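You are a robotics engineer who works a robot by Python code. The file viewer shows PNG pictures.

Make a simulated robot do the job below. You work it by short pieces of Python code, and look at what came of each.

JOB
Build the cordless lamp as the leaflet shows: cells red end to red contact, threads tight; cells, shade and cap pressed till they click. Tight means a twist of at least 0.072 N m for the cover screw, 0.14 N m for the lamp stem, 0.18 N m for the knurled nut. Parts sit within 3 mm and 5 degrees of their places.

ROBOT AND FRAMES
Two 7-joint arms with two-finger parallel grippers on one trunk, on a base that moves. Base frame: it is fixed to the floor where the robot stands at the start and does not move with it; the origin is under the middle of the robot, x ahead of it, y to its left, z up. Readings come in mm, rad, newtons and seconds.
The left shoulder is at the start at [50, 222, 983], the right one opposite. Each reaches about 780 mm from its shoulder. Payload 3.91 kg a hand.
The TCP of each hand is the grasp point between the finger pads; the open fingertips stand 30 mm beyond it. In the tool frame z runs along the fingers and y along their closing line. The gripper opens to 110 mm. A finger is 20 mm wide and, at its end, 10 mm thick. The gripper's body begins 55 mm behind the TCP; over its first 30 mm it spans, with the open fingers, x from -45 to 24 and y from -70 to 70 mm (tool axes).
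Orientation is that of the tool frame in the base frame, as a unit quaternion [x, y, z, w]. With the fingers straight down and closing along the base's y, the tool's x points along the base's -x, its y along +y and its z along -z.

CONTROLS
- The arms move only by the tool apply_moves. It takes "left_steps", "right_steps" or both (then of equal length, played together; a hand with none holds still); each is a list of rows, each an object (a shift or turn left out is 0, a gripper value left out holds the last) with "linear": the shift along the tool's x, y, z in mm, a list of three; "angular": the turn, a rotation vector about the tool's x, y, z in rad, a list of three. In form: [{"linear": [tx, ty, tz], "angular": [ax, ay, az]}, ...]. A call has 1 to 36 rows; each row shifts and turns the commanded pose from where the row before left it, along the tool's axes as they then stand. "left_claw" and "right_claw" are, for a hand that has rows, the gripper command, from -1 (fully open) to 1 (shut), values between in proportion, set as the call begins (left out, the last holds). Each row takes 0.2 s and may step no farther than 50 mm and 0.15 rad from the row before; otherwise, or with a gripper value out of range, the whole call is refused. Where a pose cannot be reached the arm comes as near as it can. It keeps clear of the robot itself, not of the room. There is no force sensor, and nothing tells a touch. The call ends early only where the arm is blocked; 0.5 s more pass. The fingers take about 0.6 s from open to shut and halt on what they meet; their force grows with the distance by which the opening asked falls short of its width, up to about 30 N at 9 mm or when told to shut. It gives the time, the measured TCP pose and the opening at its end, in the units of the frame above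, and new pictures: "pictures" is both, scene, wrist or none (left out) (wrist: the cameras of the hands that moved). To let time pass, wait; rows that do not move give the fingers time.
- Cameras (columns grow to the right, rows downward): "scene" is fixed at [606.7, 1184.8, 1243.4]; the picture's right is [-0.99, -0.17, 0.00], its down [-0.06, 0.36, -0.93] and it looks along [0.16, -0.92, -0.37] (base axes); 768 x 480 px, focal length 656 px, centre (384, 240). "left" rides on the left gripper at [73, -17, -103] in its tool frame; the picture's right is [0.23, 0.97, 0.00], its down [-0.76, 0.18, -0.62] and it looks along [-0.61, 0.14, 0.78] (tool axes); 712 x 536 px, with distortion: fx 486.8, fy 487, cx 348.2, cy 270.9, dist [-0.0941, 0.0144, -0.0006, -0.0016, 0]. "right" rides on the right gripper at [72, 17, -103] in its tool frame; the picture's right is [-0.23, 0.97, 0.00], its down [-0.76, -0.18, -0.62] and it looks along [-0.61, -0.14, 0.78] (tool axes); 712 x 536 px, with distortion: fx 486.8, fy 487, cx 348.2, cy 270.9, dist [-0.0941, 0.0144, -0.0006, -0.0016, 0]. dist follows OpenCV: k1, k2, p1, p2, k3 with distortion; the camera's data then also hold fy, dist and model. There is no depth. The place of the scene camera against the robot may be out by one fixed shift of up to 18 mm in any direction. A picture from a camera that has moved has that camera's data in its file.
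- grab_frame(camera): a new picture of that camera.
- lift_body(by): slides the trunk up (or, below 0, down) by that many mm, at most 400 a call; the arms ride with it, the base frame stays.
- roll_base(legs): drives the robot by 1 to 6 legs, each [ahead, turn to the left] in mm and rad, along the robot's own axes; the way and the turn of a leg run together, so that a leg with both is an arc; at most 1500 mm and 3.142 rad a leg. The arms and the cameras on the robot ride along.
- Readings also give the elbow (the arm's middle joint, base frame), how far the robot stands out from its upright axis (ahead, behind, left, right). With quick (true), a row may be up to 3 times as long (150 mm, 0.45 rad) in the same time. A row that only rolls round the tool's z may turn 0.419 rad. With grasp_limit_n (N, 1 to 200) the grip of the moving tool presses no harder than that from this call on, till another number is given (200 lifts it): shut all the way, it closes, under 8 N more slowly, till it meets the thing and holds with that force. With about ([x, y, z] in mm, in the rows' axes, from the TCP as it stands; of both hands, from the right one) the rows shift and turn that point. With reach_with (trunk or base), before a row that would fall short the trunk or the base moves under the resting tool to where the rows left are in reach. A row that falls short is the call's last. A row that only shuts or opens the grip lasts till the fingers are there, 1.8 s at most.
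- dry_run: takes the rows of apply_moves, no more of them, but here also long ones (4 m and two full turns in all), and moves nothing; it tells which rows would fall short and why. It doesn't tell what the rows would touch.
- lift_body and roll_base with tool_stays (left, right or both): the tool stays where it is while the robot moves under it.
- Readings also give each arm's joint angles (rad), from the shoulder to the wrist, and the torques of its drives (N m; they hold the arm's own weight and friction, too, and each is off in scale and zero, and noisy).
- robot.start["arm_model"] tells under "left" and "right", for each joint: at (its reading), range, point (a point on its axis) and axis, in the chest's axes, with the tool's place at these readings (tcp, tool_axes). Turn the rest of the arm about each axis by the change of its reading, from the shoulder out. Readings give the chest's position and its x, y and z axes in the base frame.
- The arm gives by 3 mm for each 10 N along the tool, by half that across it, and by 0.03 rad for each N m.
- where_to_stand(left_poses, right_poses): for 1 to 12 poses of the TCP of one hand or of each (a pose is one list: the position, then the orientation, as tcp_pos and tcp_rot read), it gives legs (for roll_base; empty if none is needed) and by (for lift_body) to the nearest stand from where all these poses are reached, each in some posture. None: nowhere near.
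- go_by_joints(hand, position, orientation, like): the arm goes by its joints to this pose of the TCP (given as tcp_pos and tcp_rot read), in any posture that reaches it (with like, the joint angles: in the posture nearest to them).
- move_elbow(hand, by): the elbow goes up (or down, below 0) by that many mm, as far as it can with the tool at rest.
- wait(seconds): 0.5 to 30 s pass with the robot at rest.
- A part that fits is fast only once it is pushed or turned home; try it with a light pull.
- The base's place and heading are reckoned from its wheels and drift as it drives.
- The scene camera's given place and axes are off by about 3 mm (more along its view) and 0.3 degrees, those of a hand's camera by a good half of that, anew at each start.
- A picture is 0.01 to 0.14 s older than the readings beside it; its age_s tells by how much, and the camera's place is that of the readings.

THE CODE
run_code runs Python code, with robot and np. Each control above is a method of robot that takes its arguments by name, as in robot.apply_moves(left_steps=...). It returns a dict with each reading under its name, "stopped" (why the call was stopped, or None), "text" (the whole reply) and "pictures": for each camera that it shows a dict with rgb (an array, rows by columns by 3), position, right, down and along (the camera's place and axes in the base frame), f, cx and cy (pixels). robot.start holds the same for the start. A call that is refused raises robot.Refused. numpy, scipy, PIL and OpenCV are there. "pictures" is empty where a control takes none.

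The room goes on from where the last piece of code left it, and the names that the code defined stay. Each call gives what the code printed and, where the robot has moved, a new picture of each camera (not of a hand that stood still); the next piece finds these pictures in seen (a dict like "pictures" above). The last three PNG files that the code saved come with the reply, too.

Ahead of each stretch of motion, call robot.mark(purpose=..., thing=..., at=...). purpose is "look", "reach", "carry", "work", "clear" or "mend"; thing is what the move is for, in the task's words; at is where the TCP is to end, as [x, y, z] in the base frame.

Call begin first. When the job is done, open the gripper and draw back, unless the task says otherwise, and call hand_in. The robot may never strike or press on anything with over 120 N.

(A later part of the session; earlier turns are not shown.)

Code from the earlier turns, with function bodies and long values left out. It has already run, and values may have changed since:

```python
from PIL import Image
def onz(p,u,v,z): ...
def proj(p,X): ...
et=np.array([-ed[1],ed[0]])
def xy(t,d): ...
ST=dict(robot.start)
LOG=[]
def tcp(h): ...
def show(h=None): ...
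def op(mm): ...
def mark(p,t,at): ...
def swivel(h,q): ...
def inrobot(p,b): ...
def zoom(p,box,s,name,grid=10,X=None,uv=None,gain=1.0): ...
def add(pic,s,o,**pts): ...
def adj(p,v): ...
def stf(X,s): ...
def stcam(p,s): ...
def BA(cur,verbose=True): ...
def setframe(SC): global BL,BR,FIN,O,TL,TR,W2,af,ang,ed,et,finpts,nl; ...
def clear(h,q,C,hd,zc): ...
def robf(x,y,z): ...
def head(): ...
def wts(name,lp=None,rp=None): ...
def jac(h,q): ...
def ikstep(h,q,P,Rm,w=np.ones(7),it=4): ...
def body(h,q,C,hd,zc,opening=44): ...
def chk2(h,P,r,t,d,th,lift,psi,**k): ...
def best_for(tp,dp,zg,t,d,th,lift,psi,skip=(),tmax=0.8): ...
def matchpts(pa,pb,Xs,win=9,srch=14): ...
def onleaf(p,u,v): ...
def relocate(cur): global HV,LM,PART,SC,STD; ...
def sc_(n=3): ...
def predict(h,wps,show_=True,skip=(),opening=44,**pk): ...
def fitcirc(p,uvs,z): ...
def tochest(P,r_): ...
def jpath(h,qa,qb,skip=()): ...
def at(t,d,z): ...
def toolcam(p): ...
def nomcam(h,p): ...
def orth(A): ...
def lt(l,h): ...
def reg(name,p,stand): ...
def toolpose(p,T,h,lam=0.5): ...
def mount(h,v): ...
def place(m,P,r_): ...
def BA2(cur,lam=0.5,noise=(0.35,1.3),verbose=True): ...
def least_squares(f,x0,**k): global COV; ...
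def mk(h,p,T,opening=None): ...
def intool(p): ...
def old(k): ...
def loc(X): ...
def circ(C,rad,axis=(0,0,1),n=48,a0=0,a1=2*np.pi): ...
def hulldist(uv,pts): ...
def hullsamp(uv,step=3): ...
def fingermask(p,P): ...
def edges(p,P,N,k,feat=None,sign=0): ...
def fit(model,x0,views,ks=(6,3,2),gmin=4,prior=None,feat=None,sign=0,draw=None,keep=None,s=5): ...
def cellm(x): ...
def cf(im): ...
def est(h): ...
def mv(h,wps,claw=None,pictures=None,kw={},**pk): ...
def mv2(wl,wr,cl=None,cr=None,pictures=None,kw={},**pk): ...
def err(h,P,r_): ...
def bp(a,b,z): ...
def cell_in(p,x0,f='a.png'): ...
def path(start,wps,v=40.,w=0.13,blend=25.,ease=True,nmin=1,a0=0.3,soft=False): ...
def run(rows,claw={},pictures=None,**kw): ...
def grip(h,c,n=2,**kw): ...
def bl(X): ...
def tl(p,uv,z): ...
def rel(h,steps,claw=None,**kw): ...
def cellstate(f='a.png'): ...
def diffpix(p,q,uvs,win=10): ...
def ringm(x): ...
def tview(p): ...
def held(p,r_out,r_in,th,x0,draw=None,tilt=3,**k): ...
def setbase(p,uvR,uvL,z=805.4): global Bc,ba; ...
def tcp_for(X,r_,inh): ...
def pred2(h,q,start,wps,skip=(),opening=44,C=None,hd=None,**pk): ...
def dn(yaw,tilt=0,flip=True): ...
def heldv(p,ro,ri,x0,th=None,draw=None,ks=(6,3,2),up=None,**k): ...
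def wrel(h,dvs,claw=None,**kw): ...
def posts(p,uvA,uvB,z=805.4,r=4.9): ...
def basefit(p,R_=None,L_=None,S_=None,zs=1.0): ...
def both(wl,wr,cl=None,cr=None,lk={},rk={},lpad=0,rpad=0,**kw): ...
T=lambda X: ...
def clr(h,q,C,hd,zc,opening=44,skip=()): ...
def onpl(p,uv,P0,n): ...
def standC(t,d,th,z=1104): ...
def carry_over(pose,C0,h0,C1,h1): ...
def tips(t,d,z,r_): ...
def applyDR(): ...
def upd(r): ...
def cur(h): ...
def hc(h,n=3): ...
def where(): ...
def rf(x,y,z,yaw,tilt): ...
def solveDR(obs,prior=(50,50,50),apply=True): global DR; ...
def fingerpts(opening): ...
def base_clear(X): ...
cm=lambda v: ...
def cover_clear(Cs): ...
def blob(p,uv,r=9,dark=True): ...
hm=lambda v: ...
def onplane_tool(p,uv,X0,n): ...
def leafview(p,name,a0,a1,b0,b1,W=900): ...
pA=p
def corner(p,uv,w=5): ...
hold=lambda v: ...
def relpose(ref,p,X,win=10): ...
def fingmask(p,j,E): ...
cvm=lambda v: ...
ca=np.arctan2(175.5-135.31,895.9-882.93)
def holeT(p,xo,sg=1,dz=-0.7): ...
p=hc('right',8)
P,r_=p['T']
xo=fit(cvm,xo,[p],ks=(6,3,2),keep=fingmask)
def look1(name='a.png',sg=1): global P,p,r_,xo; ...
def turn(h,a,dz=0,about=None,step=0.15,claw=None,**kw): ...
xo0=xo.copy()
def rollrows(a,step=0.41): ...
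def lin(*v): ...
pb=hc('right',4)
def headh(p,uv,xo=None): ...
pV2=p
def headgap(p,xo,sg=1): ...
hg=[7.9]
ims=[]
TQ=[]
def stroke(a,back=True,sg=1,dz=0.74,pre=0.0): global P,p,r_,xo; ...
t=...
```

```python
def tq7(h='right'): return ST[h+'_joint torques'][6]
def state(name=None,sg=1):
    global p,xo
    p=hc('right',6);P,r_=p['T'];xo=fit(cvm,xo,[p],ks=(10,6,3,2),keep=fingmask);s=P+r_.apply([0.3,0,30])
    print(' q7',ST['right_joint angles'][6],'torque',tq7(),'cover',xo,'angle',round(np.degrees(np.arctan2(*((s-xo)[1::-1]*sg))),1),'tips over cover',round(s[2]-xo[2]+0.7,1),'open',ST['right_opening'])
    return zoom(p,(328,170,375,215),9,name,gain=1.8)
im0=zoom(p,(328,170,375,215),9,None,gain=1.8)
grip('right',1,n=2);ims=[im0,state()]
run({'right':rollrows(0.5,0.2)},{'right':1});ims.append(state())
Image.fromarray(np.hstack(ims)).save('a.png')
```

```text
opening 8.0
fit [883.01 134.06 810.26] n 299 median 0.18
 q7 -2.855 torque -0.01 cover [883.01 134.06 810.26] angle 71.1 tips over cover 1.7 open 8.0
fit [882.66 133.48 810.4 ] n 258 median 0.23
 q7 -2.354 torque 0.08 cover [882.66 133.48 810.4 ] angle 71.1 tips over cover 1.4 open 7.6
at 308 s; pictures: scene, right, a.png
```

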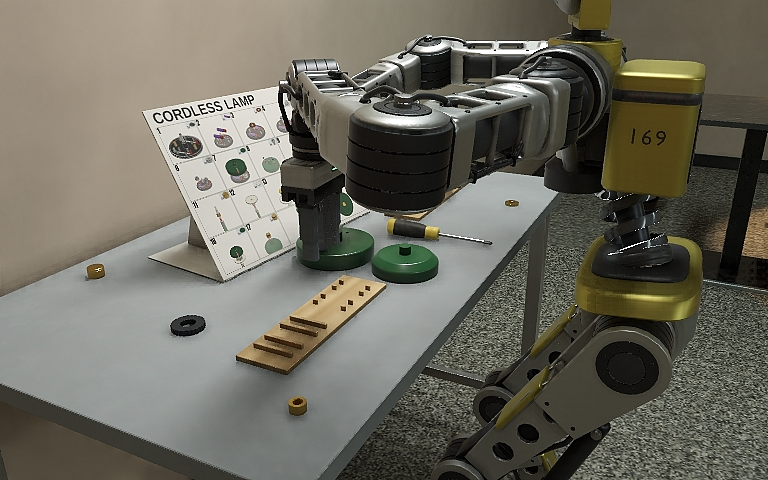

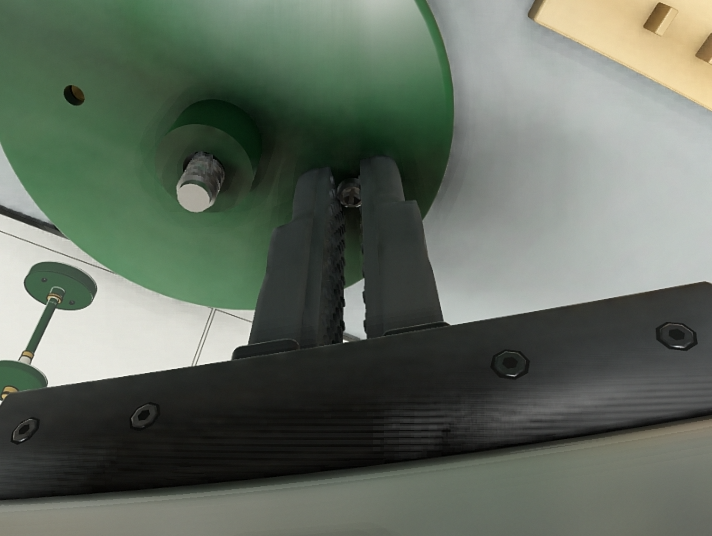

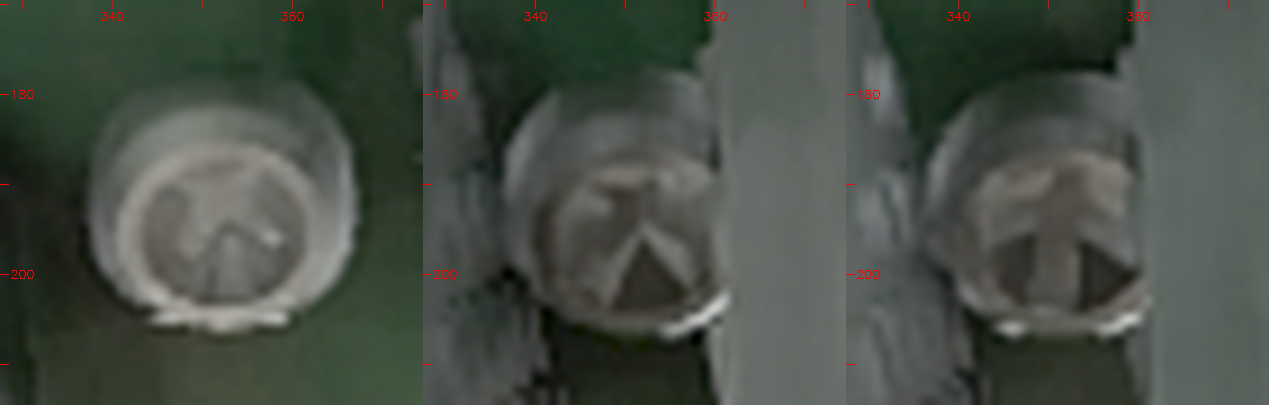

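```python
def tqavg(h='right',n=5):
    v=[]
    for i in range(n):upd(robot.wait(seconds=0.5));v.append(tq7(h))
    print(v,np.mean(v));return np.mean(v)
tqavg()
base0=[l['right_joint torques'][6] for l in LOG if 'right_joint torques' in l and 246<l['clock']<298];print(base0,np.mean(base0),np.std(base0))
```

```text
[0.05, 0.06, -0.03, -0.01, -0.05] 0.004000000000000001
[-0.04, 0.04, -0.07, 0.01, -0.05, 0.0, 0.0, 0.04, -0.08, -0.01, -0.01, 0.0, 0.0, 0.0, -0.05, 0.03, -0.03, -0.05, -0.04, -0.04, -0.09] -0.02095238095238095 0.03637172657891107
at 310 s; pictures: scene
```

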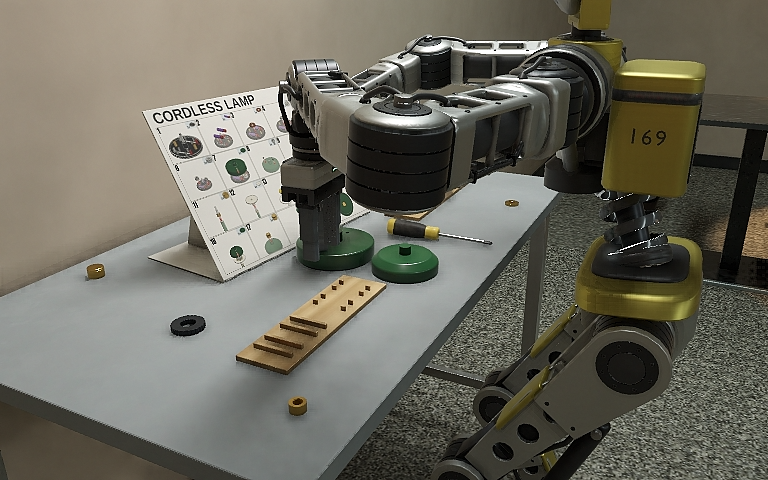

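```python
s0=tcp('right');q0=ST['right_joint angles'];yaw0=np.pi/2+2.5-(q0[6]+2.70);s2=np.r_[onz(pA,481,169.6,799.6)[:2],794.5];print(T(s2))
for tl_ in(-0.12,-0.16,-0.2):
  for yaw in(np.pi/2,np.pi/2+0.35,np.pi/2+0.7):
    r2_=dn(yaw,tl_);G2=s2+[0,0,1]-r2_.apply([3,0,31])
    wp=[(s0[0]+[0,0,60],s0[1]),(np.r_[xy(590,262),900],dn((yaw0+yaw)/2,0)),(G2+[0,0,55]+np.r_[et,0]*45,r2_),(G2+[0,0,30],r2_),(G2,r2_)]
    q,w,e,mar=pred2('right',q0,s0,wp,opening=18,skip=('cover','base'),blend=15);print(tl_,round(yaw,2),round(e),q,round(swivel('right',q),2),{k:v for k,v in w.items() if v<50})
```

```text
[406.8, 268.8, 794.5]
-0.12 1.57 0 [ 1.77  0.69 -2.1   1.87 -1.59  1.26 -0.38] 1.2 {'leaf': 38, 'stem': 4, 'handle': 47}
-0.12 1.92 0 [ 1.76  0.71 -2.08  1.91 -1.65  1.25 -0.7 ] 1.22 {'leaf': 39, 'stem': 5, 'handle': 48}
-0.12 2.27 0 [ 1.74  0.74 -2.06  1.94 -1.7   1.24 -1.03] 1.24 {'leaf': 38, 'stem': 6}
-0.16 1.57 0 [ 1.78  0.65 -2.11  1.87 -1.59  1.28 -0.36] 1.18 {'leaf': 38, 'stem': 8, 'handle': 47}
-0.16 1.92 0 [ 1.77  0.68 -2.1   1.92 -1.67  1.27 -0.66] 1.2 {'leaf': 39, 'stem': 10, 'handle': 48}
-0.16 2.27 0 [ 1.75  0.72 -2.08  1.96 -1.73  1.25 -0.98] 1.23 {'leaf': 38, 'stem': 11, 'handle': 49}
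-0.2 1.57 0 [ 1.78  0.62 -2.12  1.86 -1.59  1.3  -0.34] 1.16 {'leaf': 38, 'stem': 12, 'handle': 47}
-0.2 1.92 0 [ 1.77  0.65 -2.11  1.92 -1.68  1.29 -0.63] 1.19 {'leaf': 39, 'stem': 14, 'handle': 48}
-0.2 2.27 0 [ 1.76  0.7  -2.09  1.98 -1.77  1.26 -0.94] 1.22 {'leaf': 38, 'stem': 16, 'handle': 49}
at 310 s; pictures: none, as the robot has not moved
```

```python
tl2=-0.25;yw2=np.pi/2+0.7;r2_=dn(yw2,tl2);inH=np.array([5.5,0,31]);G2=s2+[0,0,1.2]-r2_.apply(inH);H2=G2+[0,0,14]
s0=cur('right')
wp=[(s0[0]+[0,0,60],s0[1]),(np.r_[xy(590,262),900],dn((yaw0+yw2)/2,-0.05)),(G2+[0,0,60]+np.r_[et,0]*45,r2_),(G2+[0,0,35],r2_),(H2,r2_)]
predict('right',wp+[(G2,r2_)],opening=18,skip=('cover','base'))
mark('clear','cover screw',s0[0]+[0,0,60]);grip('right',op(14),n=1)
pS1seat=hc('right',6)
mark('reach','second cover screw',H2)
mv('right',wp,blend=15);err('right',H2,r2_);show('right')
p=hc('right',6);P,r_=p['T'];zoom(p,(300,110,410,220),8,'a.png',X=[s2,s2+[0,0,5]],gain=1.2)
print(clr('right',ST['right_joint angles'],np.array(ST['chest position'][:2]),head(),ST['chest position'][2],14)['stem'])
```

```text
q end [ 1.77  0.68 -2.11  1.99 -1.81  1.28 -0.89] min [ 1.61 -0.15 -2.11  1.21 -1.81  1.28 -2.35] max [ 1.86  0.69 -1.75  2.01 -1.41  1.42 -0.88] err 0.0 swivel 1.2 {'leaf': 39, 'wall': 346, 'stem': 21, 'white': 78, 'shade': 70, 'nut': 121, 'cap': 340, 'ring': 236, 'sleeve': 366, 'handle': 52, 'fin': 172}
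opening 13.5
right at [ 803.82 -112.94  840.97] off [ 0.83 -0.29 -0.12] rot off mrad [-2.41  4.26  1.96] open 13.4 q7 -0.906
right [ 803.54 -113.17  840.4 ] td [408.21 267.95] z-axis [0.09, -0.23, -0.969] open 13.4 q [1.778, 0.689, -2.098, 1.993, -1.792, 1.299, -0.906] elbow [622.9, -280.4, 1144.5]
base [456.4, 188.1, np.float64(-0.2752)] chest [455.4, 184.7, 1103.7] t 314.9
23
at 315 s; pictures: scene, right, a.png
```

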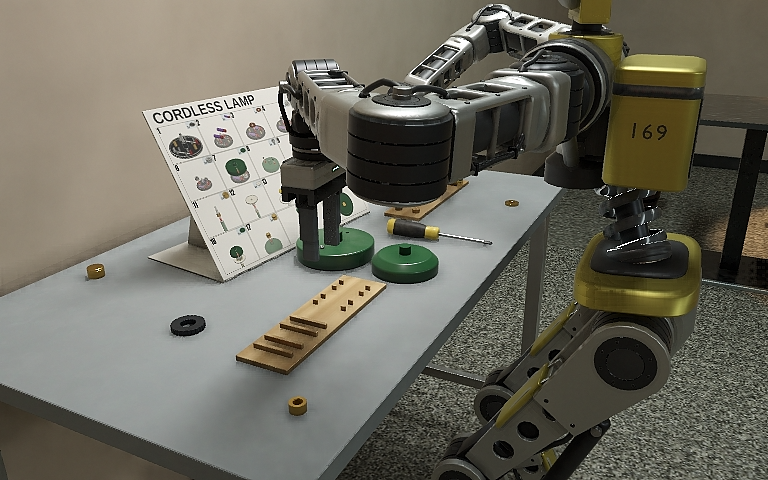

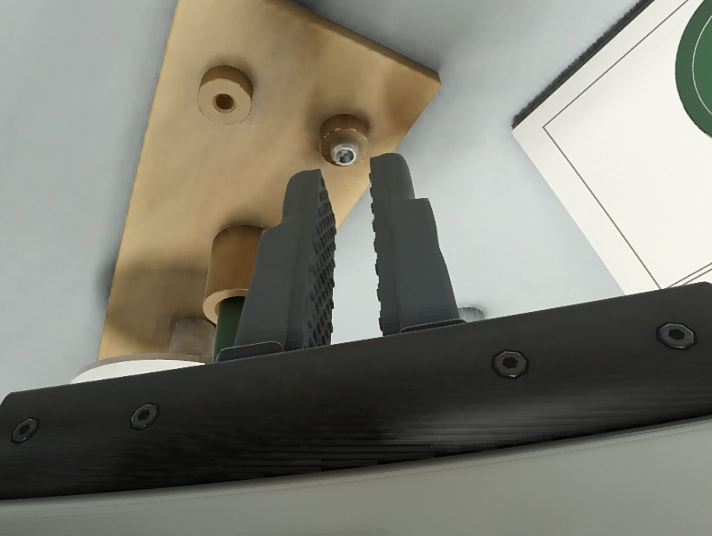

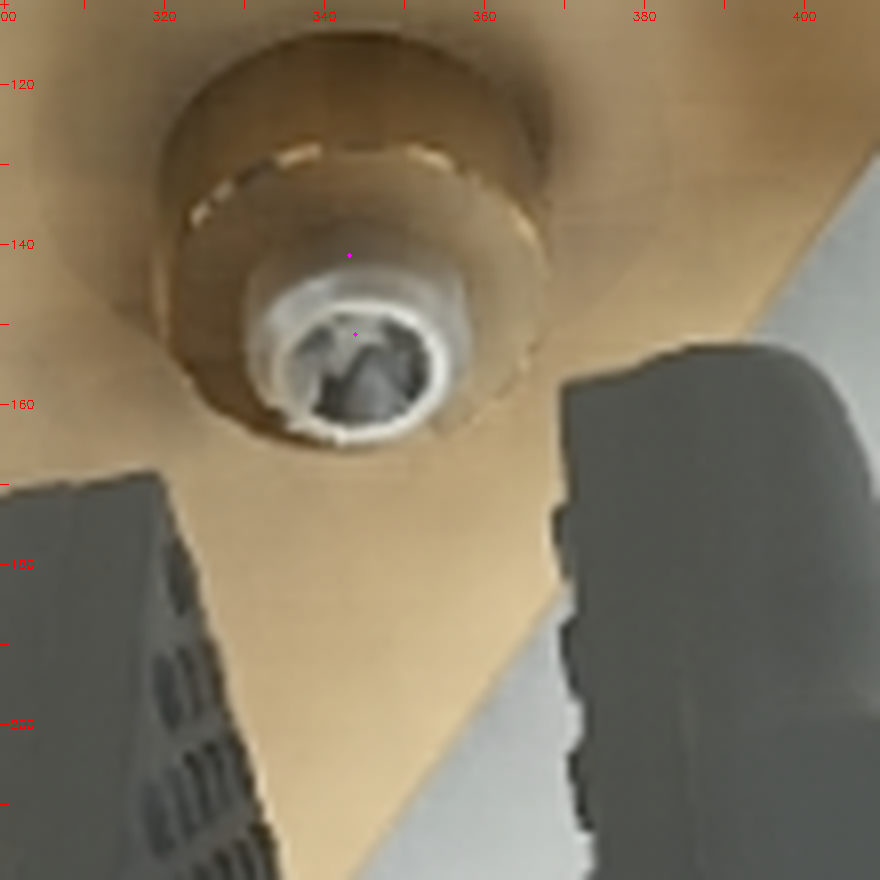

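```python
def hold2(p,uvh,uv1):
    for z in(792.5,794.5,796.5):print(z,np.linalg.norm(onz(p,*uvh,z)-onz(p,*uv1,z)).round(2))
hold2(p,(343.7,146.5),(224,101.7));print('pA',[(z,np.linalg.norm(onz(pA,348.2,188.8,z)-onz(pA,477.7,162,z)).round(2)) for z in(794.4,)])
s2n=onz(p,343.7,146.5,794.5);print(s2n-s2,onz(p,344.7,155.7,799.5)-s2n)
d=s2n+[0,0,1.2+5.5]-(P+r_.apply(inH));print(d)
wrel('right',[d*[0.7,0.7,0.45],d*[0.3,0.3,0.55]])
p=hc('right',6);P,r_=p['T'];zoom(p,(300,120,410,220),8,'a.png',X=[s2n,s2n+[0,0,5],P+r_.apply(inH)-[0,0,6.7],P+r_.apply(inH)-[0,0,1.7]],gain=1.2)
```

```text
792.5 40.8
794.5 40.18
796.5 39.55
pA [(794.4, np.float64(39.88))]
[ 0.52 -2.01  0.  ] [0.05 0.27 5.  ]
[-0.18 -1.64 -8.38]
at 316 s; pictures: scene, right, a.png
```

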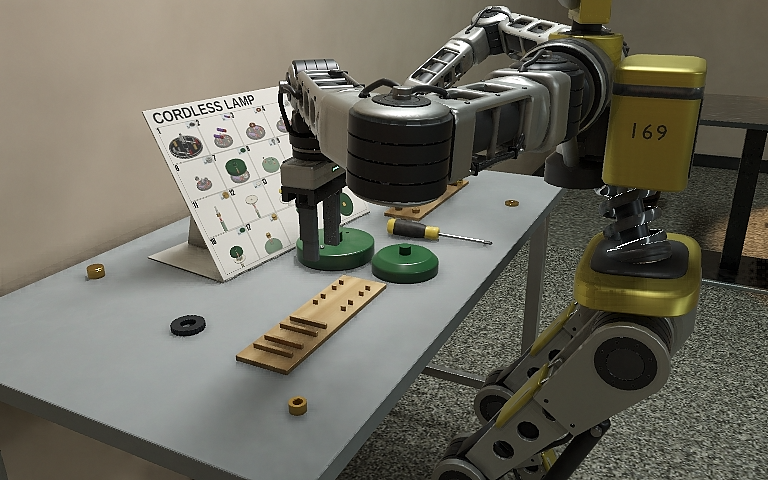

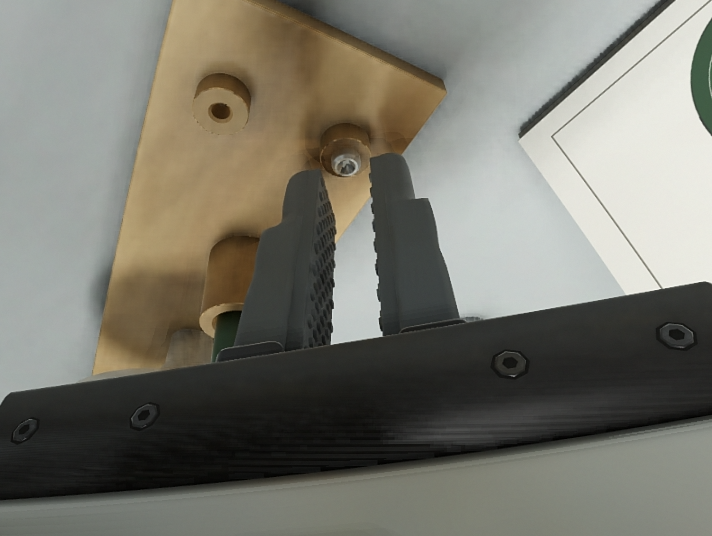

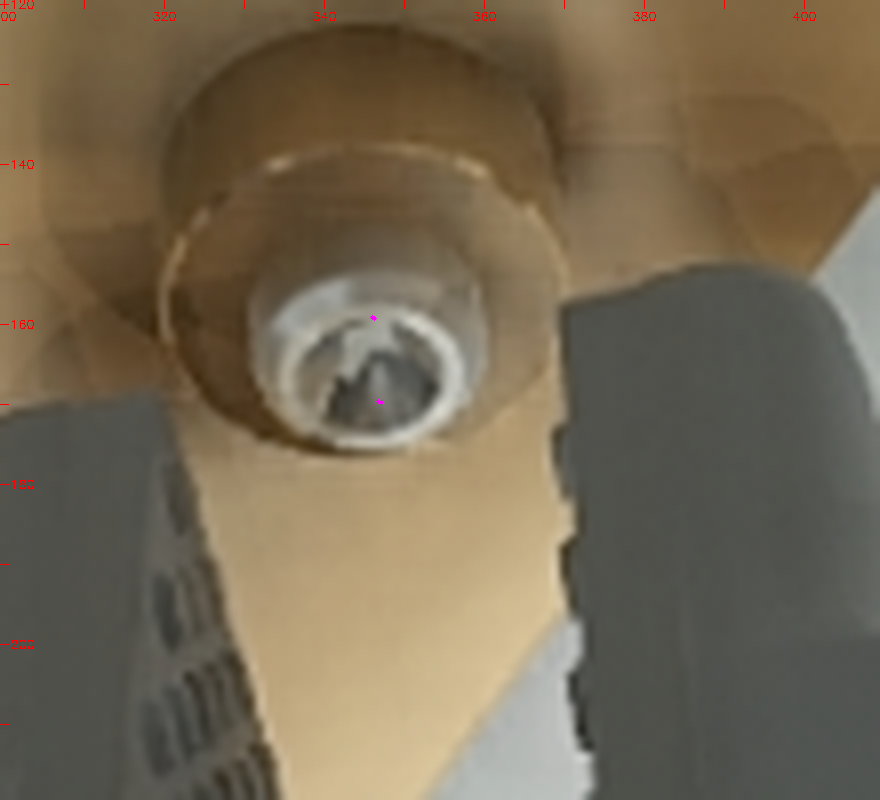

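```python
ex=r_.apply([1,0,0]);ex[2]=0;ex/=np.linalg.norm(ex)
wrel('right',[ex*0.9+[0,0,-2.8],[0,0,-2.4]])
p=hc('right',6);P,r_=p['T']
im1=zoom(p,(310,135,390,205),9,None,X=[P+r_.apply(inH)-[0,0,1.2],P+r_.apply(inH)+[0,0,3.8]],gain=1.2)
grip('right',1,n=4,grasp_limit_n=7)
p0=hc('right',6);Image.fromarray(np.hstack([im1,zoom(p0,(310,135,390,205),9,None,gain=1.2)])).save('a.png');print(P,p0['T'][0])
```

```text
opening 7.6
[ 803.5  -112.71  827.94] [ 804.43 -112.31  827.95]
at 318 s; pictures: scene, right, a.png
```

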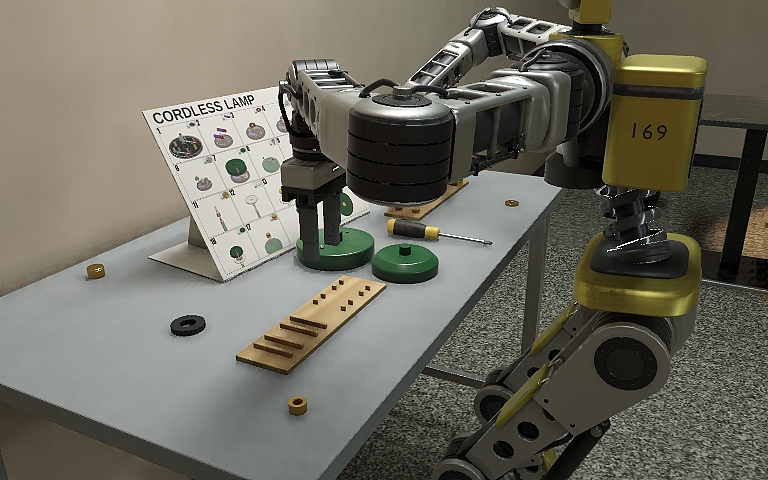

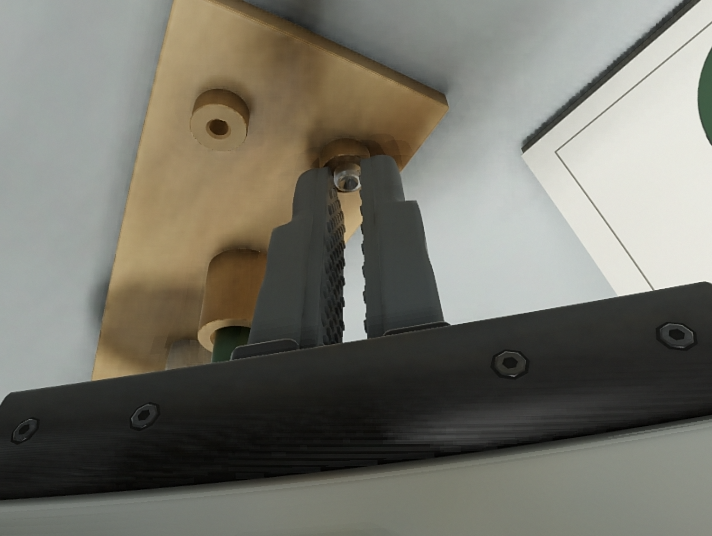

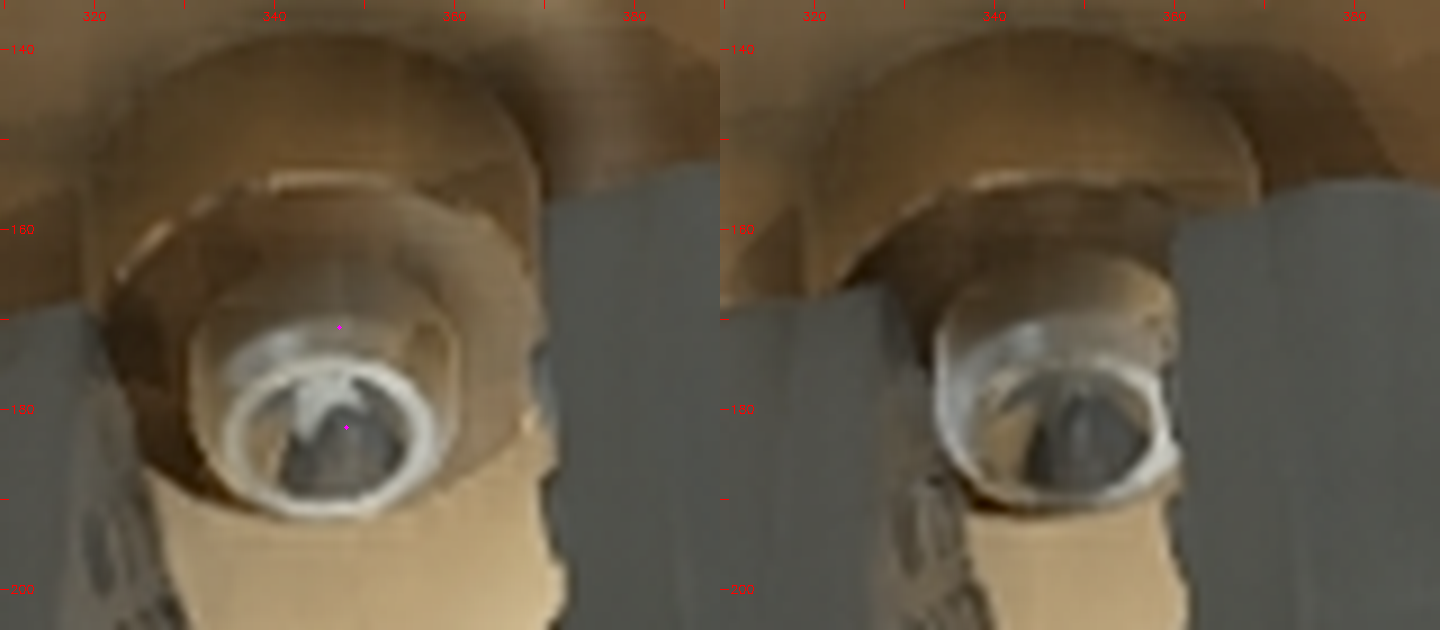

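```python
wrel('right',[[0,0,0],[0,0,-1.1],[0,0,-0.9]],op(11.2))
print(ST['right_opening'],cur('right')[0])
grip('right',1,n=3,grasp_limit_n=7)
p0=hc('right',6);P,r_=p0['T'];print(P);zoom(p0,(310,135,390,205),11,'a.png',X=[P+r_.apply(inH)-[0,0,1.2],P+r_.apply(inH)+[0,0,3.8]],gain=1.2)
```

```text
11.1 [ 804.6  -112.49  828.12]
opening 8.1
[ 803.58 -112.23  827.65]
at 320 s; pictures: scene, a.png
```

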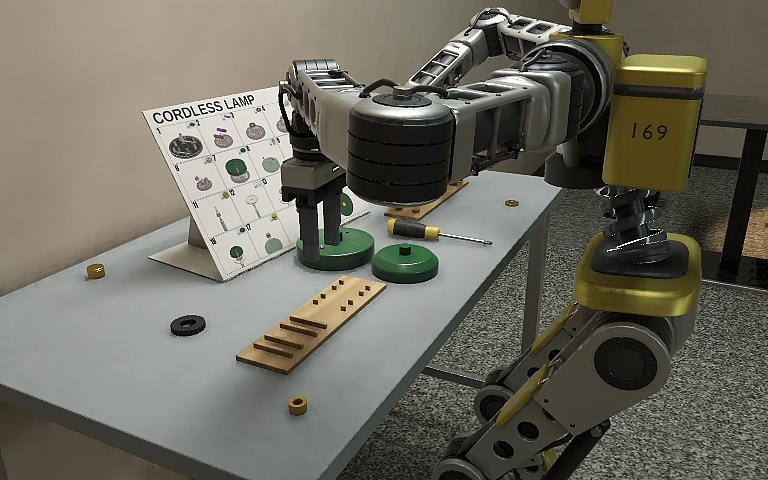

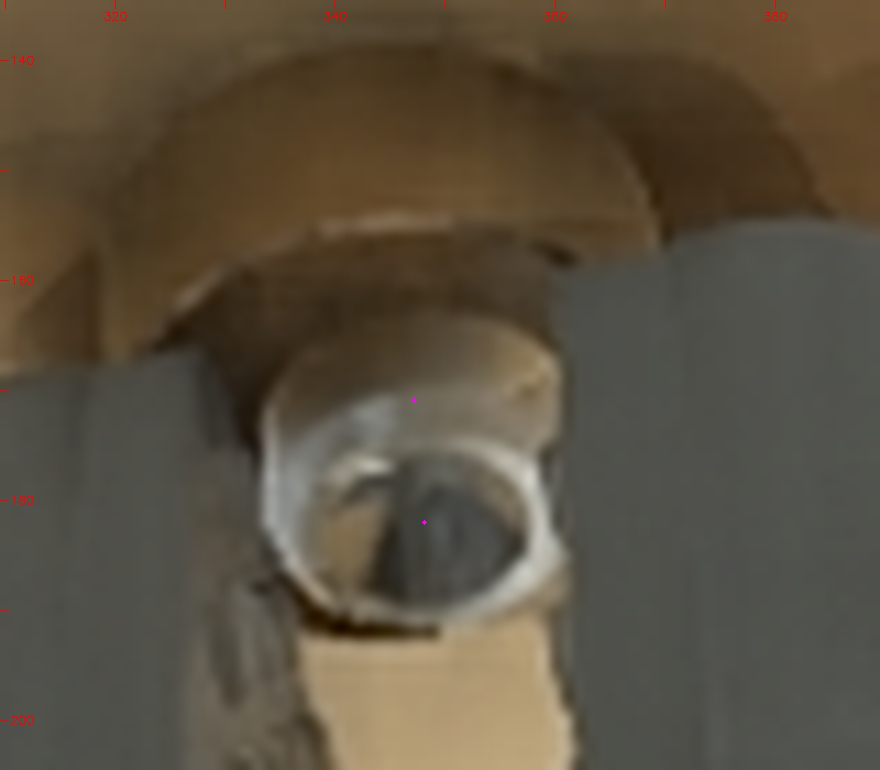

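```python
mark('carry','second cover screw',bp(-42.25,0,850))
wrel('right',[[0,0,1],[0,0,2],[0,0,3],[0,0,6],[0,0,12],[0,0,14],[0,0,6]],grasp_limit_n=12)
p1=hc('right',8);P,r_=p1['T'];print(ST['right_opening'],diffpix(p0,p1,[(348,183)],win=9))
upT=r_.inv().apply([0,0,1]);hT=onplane_tool(p1,(348.2,183.2),inH+upT*3.8,upT);print(hT)
zoom(p1,(315,140,380,205),14,'a.png',X=np.vstack([circ(P+r_.apply(hT),3.75,n=12),circ(P+r_.apply(hT)-[0,0,5],4.45,n=12),circ(P+r_.apply(hT)-[0,0,12.3],2.4,n=12)]),gain=1.3)
zoom(pS1seat,(315,160,390,225),12,'b.png',gain=1.6)
```

```text
7.4 [(0.9, 3.2, 0.51)]
[ 4.05 -0.07 27.45]
at 321 s; pictures: scene, right, a.png, b.png
```

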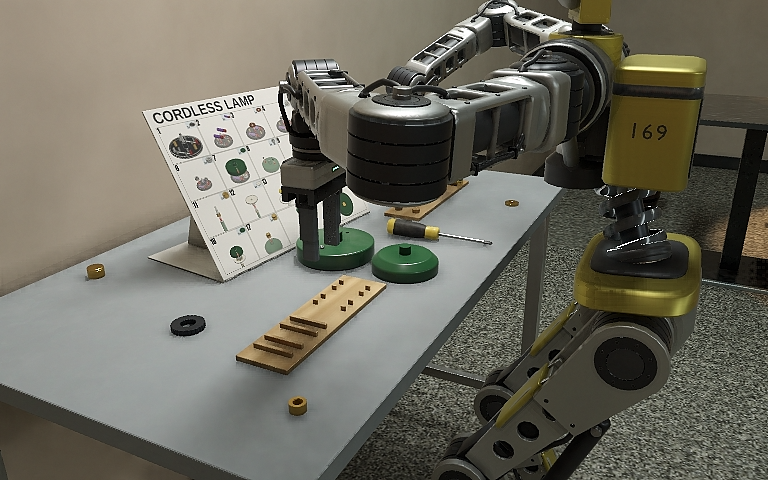

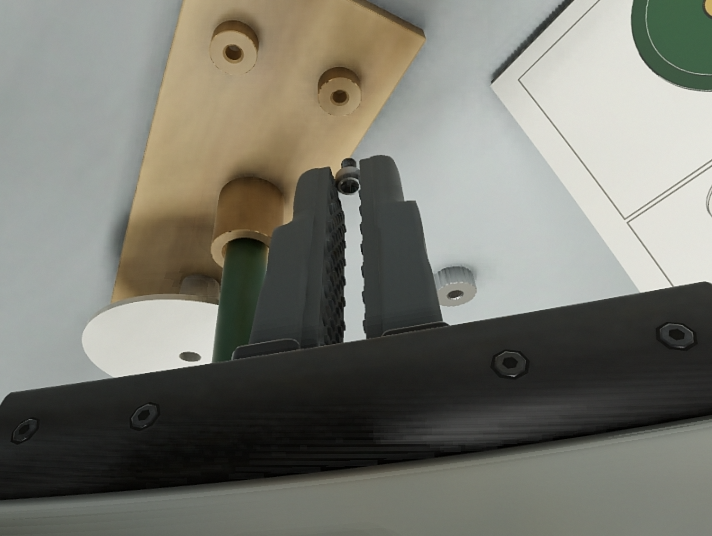

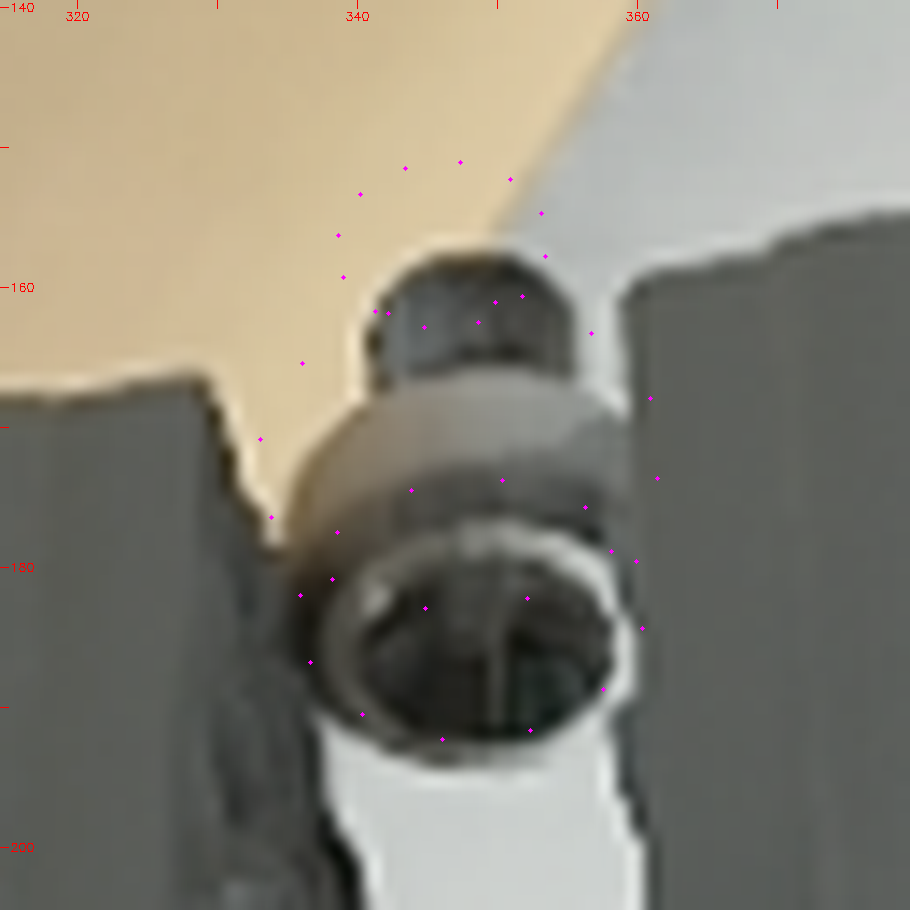

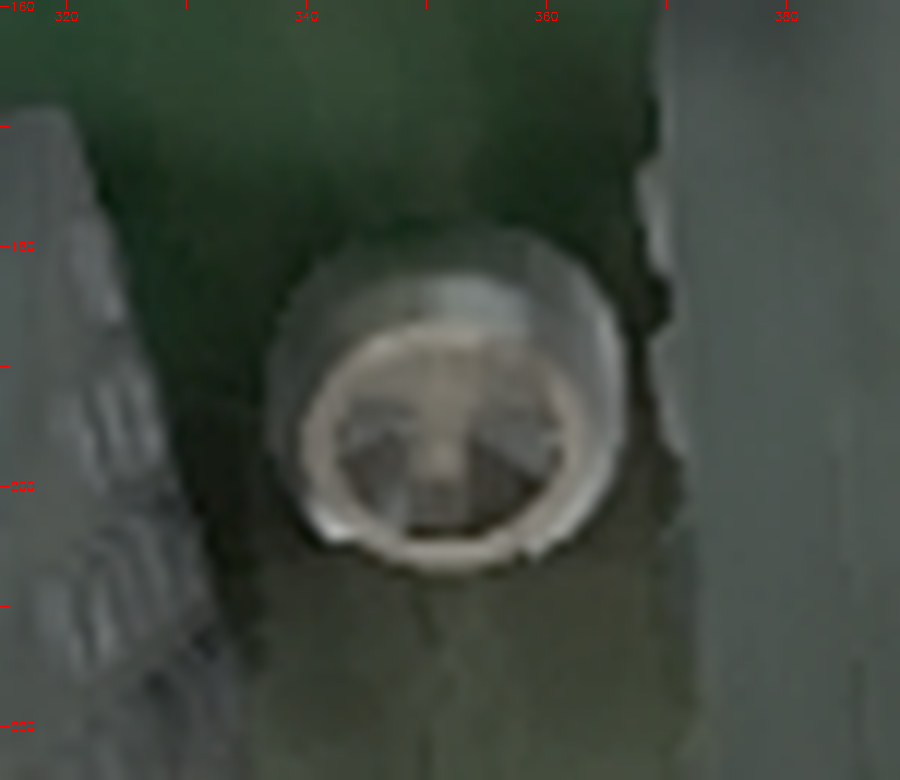

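```python
hT=onplane_tool(p1,(348.7,185.7),np.array([10,0,30.4])+upT*4.4,upT);inScr=hT-upT*11.2+[0,0.4,0];print(hT,inScr)
Bc=xo[:2].copy();hR=np.r_[Bc-42.25*np.array([np.cos(ca),np.sin(ca)]),809.5]
rI=dn(np.pi/2+2.5,tl2);TI=tcp_for(hR+[0,0,7],rI,inScr)
wp=[(np.r_[xy(470,262),890],dn(yw2+0.2,tl2)),(np.r_[xy(570,260),890],dn(yw2+1.2,tl2)),(TI+[0,0,30],rI),(TI,rI)]
predict('right',wp,opening=8)
mark('carry','second cover screw',TI)
mv('right',wp,blend=12);err('right',TI,rI)
pb=p1;p=hc('right',8);P,r_=p['T'];print(ST['right_opening'],diffpix(pb,p,[(348,176)],win=14))
xo=fit(cvm,xo,[p],ks=(8,4,2),keep=fingmask);h_,t=holeT(p,xo,-1)
zoom(p,(310,120,385,205),11,'a.png',X=np.vstack([circ(h_,2.95,n=16),[P+r_.apply(inScr)]]),gain=1.6)
```

```text
[ 3.1  -0.14 27.6 ] [ 5.84  0.26 38.46]
q end [ 1.69  0.27 -1.92  1.76 -1.67  1.03 -2.52] min [ 1.69  0.27 -2.04  1.76 -1.72  1.03 -2.53] max [ 1.84  0.68 -1.88  2.01 -1.62  1.36 -0.95] err 0.0 swivel 1.28 {'leaf': 60, 'wall': 350, 'stem': 35, 'white': 96, 'shade': 66, 'cover': 14, 'nut': 142, 'base': 12, 'cap': 403, 'ring': 326, 'sleeve': 447, 'handle': 50, 'fin': 222}
right at [867.76  91.22 853.37] off [ 1.06  0.41 -1.83] rot off mrad [-3.63  5.41  0.8 ] open 7.4 q7 -2.52
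7.4 [(2.3, 2.1, 0.26)]
fit [883.48 134.01 810.74] n 345 median 0.33
hole in tool [ 6.83  0.48 42.96]
at 325 s; pictures: scene, right, a.png
```

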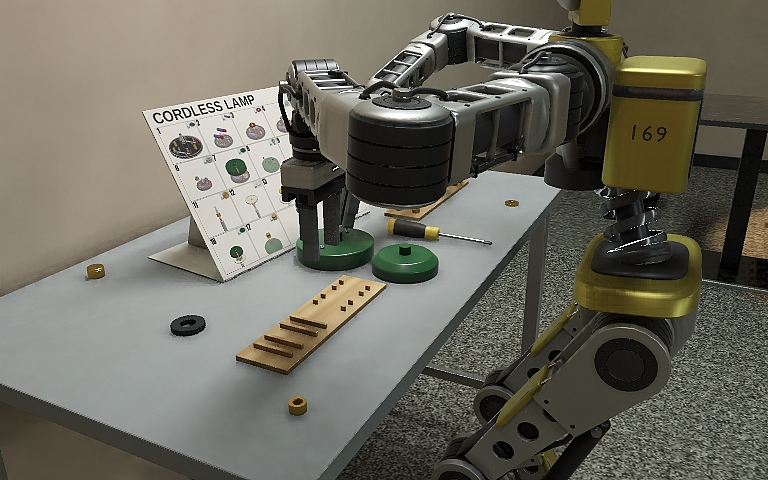

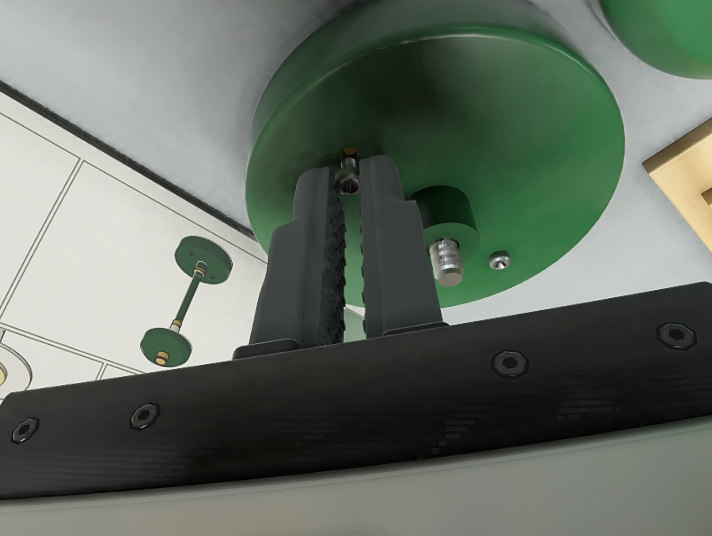

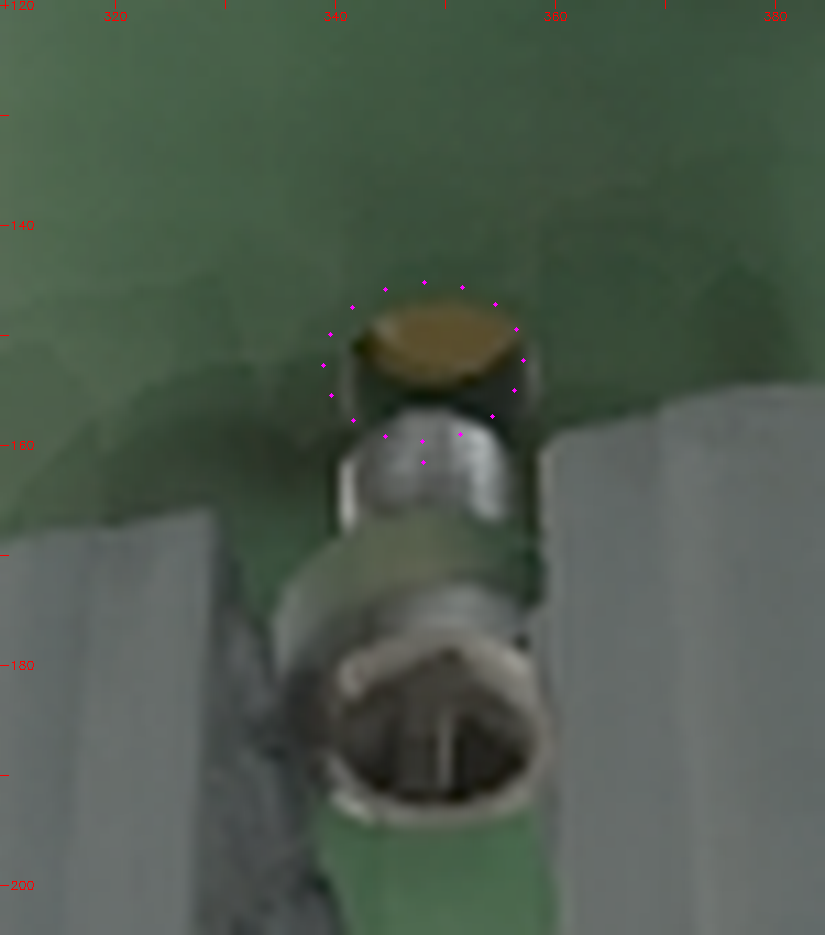

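```python
hh=onz(p,349.5,153.6,xo[2]-0.7);dH=hh-h_;d=hh-(P+r_.apply(inScr));print(d,dH)
wrel('right',[[d[0],d[1],(d[2]+1)*0.5],[0,0,(d[2]+1)*0.5]])
def look2():
    global p,P,r_,xo
    p=hc('right',8);P,r_=p['T'];xo=fit(cvm,xo,[p],ks=(6,4,2),keep=fingmask);h_,t=holeT(p,xo,-1);h_=h_+dH;d=h_-(P+r_.apply(inScr));print('hole - tip',d,'open',ST['right_opening'])
    zoom(p,(315,135,380,200),14,'a.png',X=np.vstack([circ(h_,2.95,n=16),[P+r_.apply(inScr)]]),gain=1.7);return d
d=look2()
```

```text
[ 0.22  0.91 -4.61] [0.26 0.65 0.  ]
fit [882.69 133.21 809.73] n 352 median 0.33
hole in tool [ 6.65 -0.3  40.62]
hole - tip [ 0.37  0.04 -2.29] open 7.4
at 326 s; pictures: scene, a.png
```

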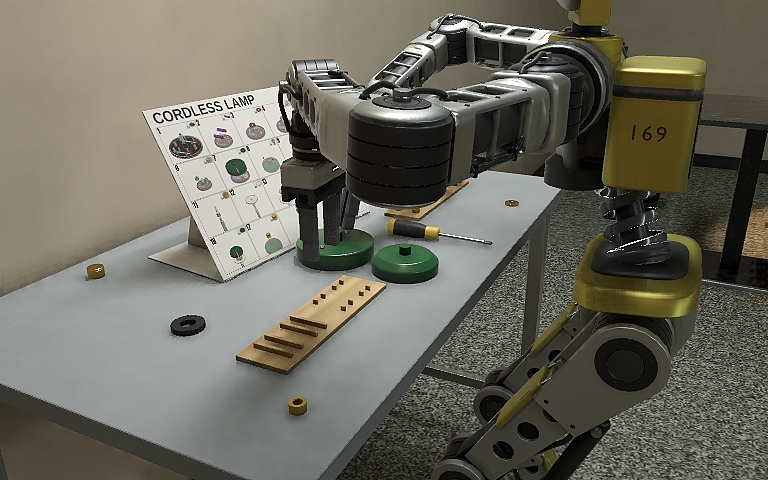

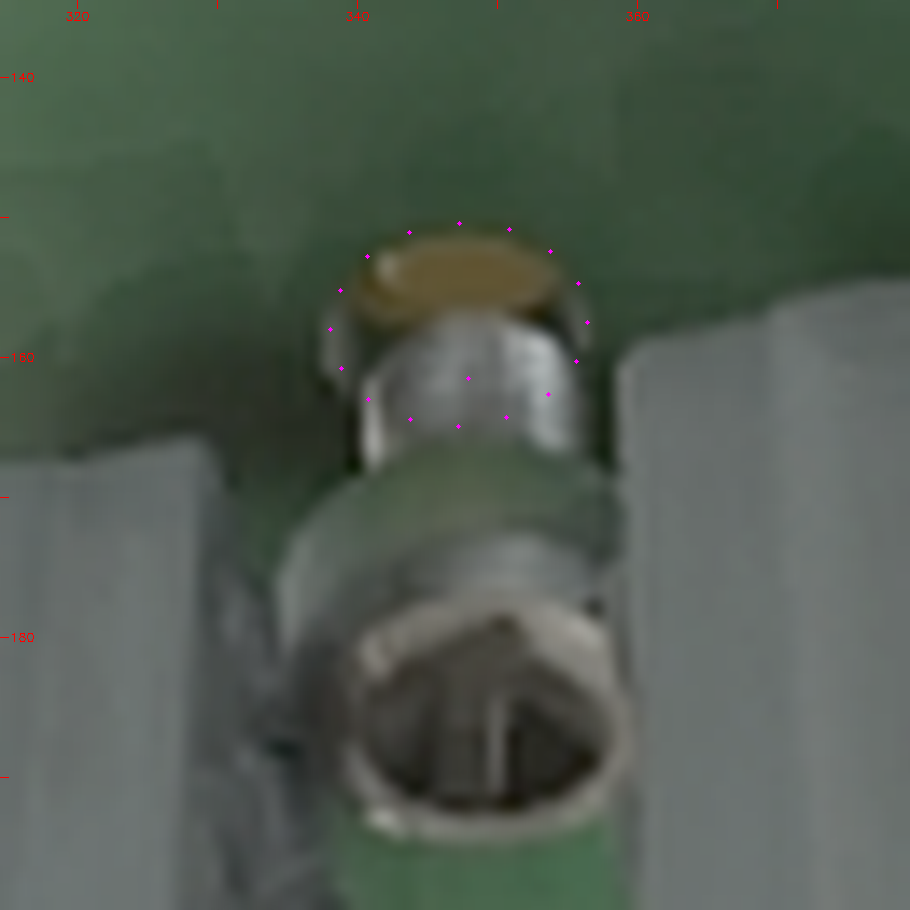

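```python
wrel('right',[[0.25,0,-1.4],[0,0,-1.4]]);d=look2()
```

```text
fit [883.53 133.12 809.62] n 325 median 0.43
hole in tool [ 5.85 -0.54 36.52]
hole - tip [ 0.34 -0.27  1.87] open 7.4
at 327 s; pictures: scene, right, a.png
```

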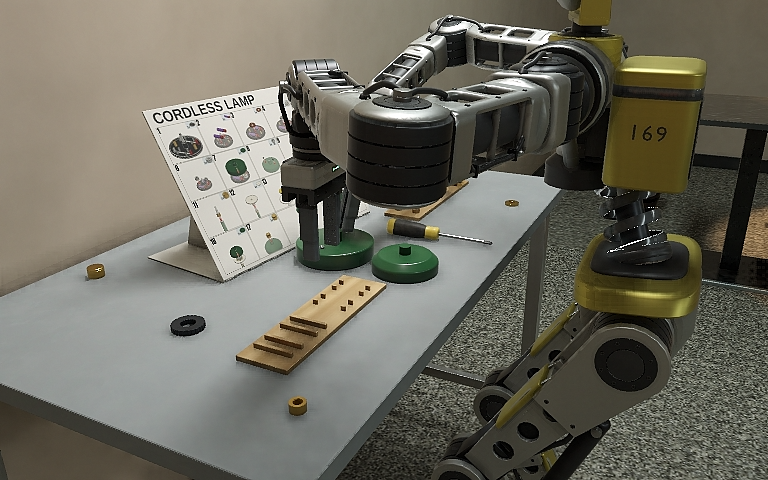

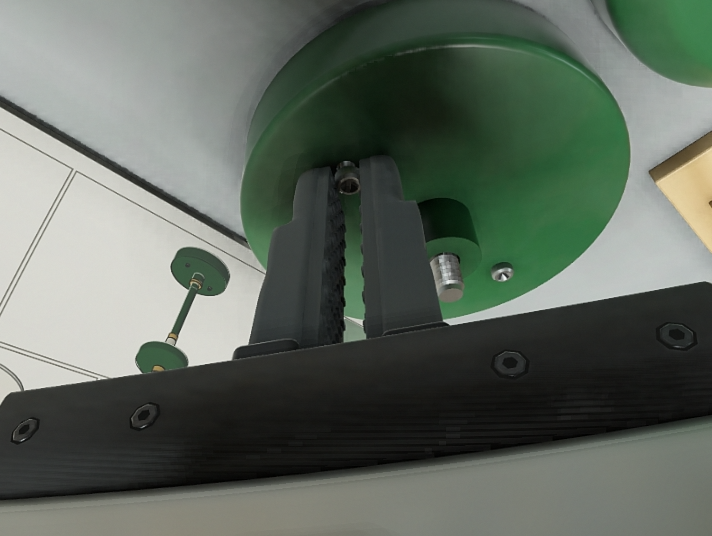

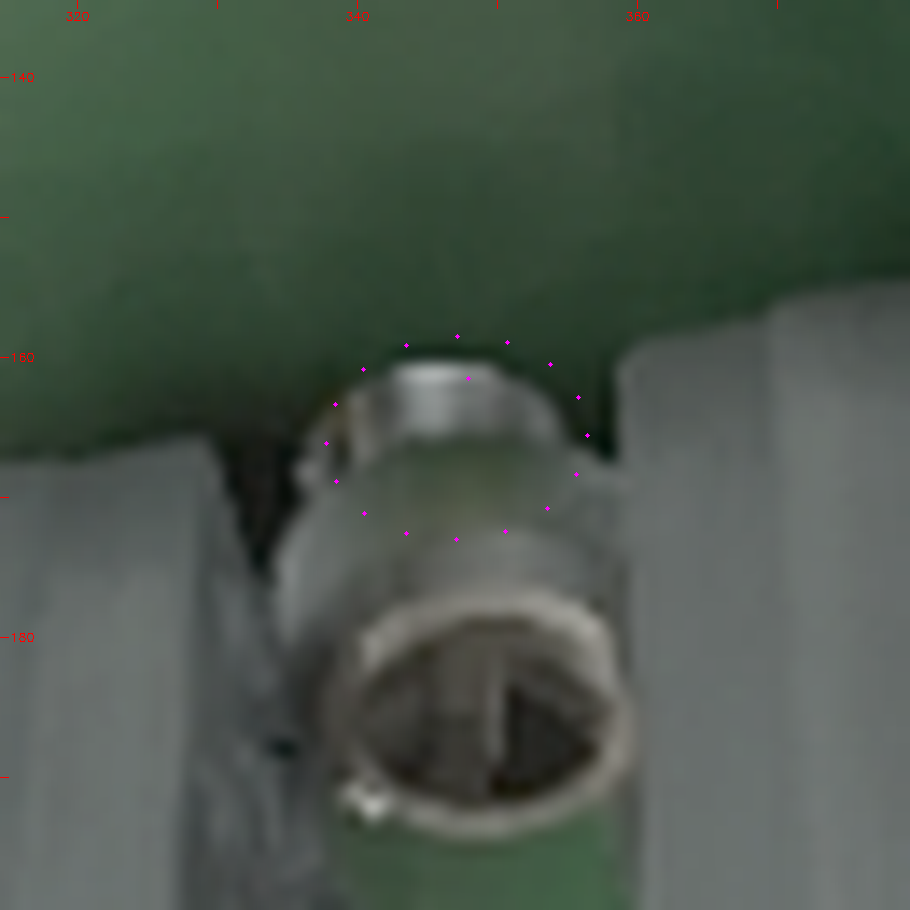

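```python
import inspect
print(hT,inScr,upT,dH,xo,ca,hg)
p=hc('right',6);zoom(p,(250,80,450,260),5,'a.png',gain=1.6);Image.fromarray(p['rgb']).save('b.png');Image.fromarray(sc_()['rgb']).save('c.png')
```

```text
[ 3.1  -0.14 27.6 ] [ 5.84  0.26 38.46] [-0.24  0.   -0.97] [0.26 0.65 0.  ] [883.53 133.12 809.62] 1.2586306218978411 [4.986619999999999]
at 327 s; pictures: a.png, b.png, c.png
```

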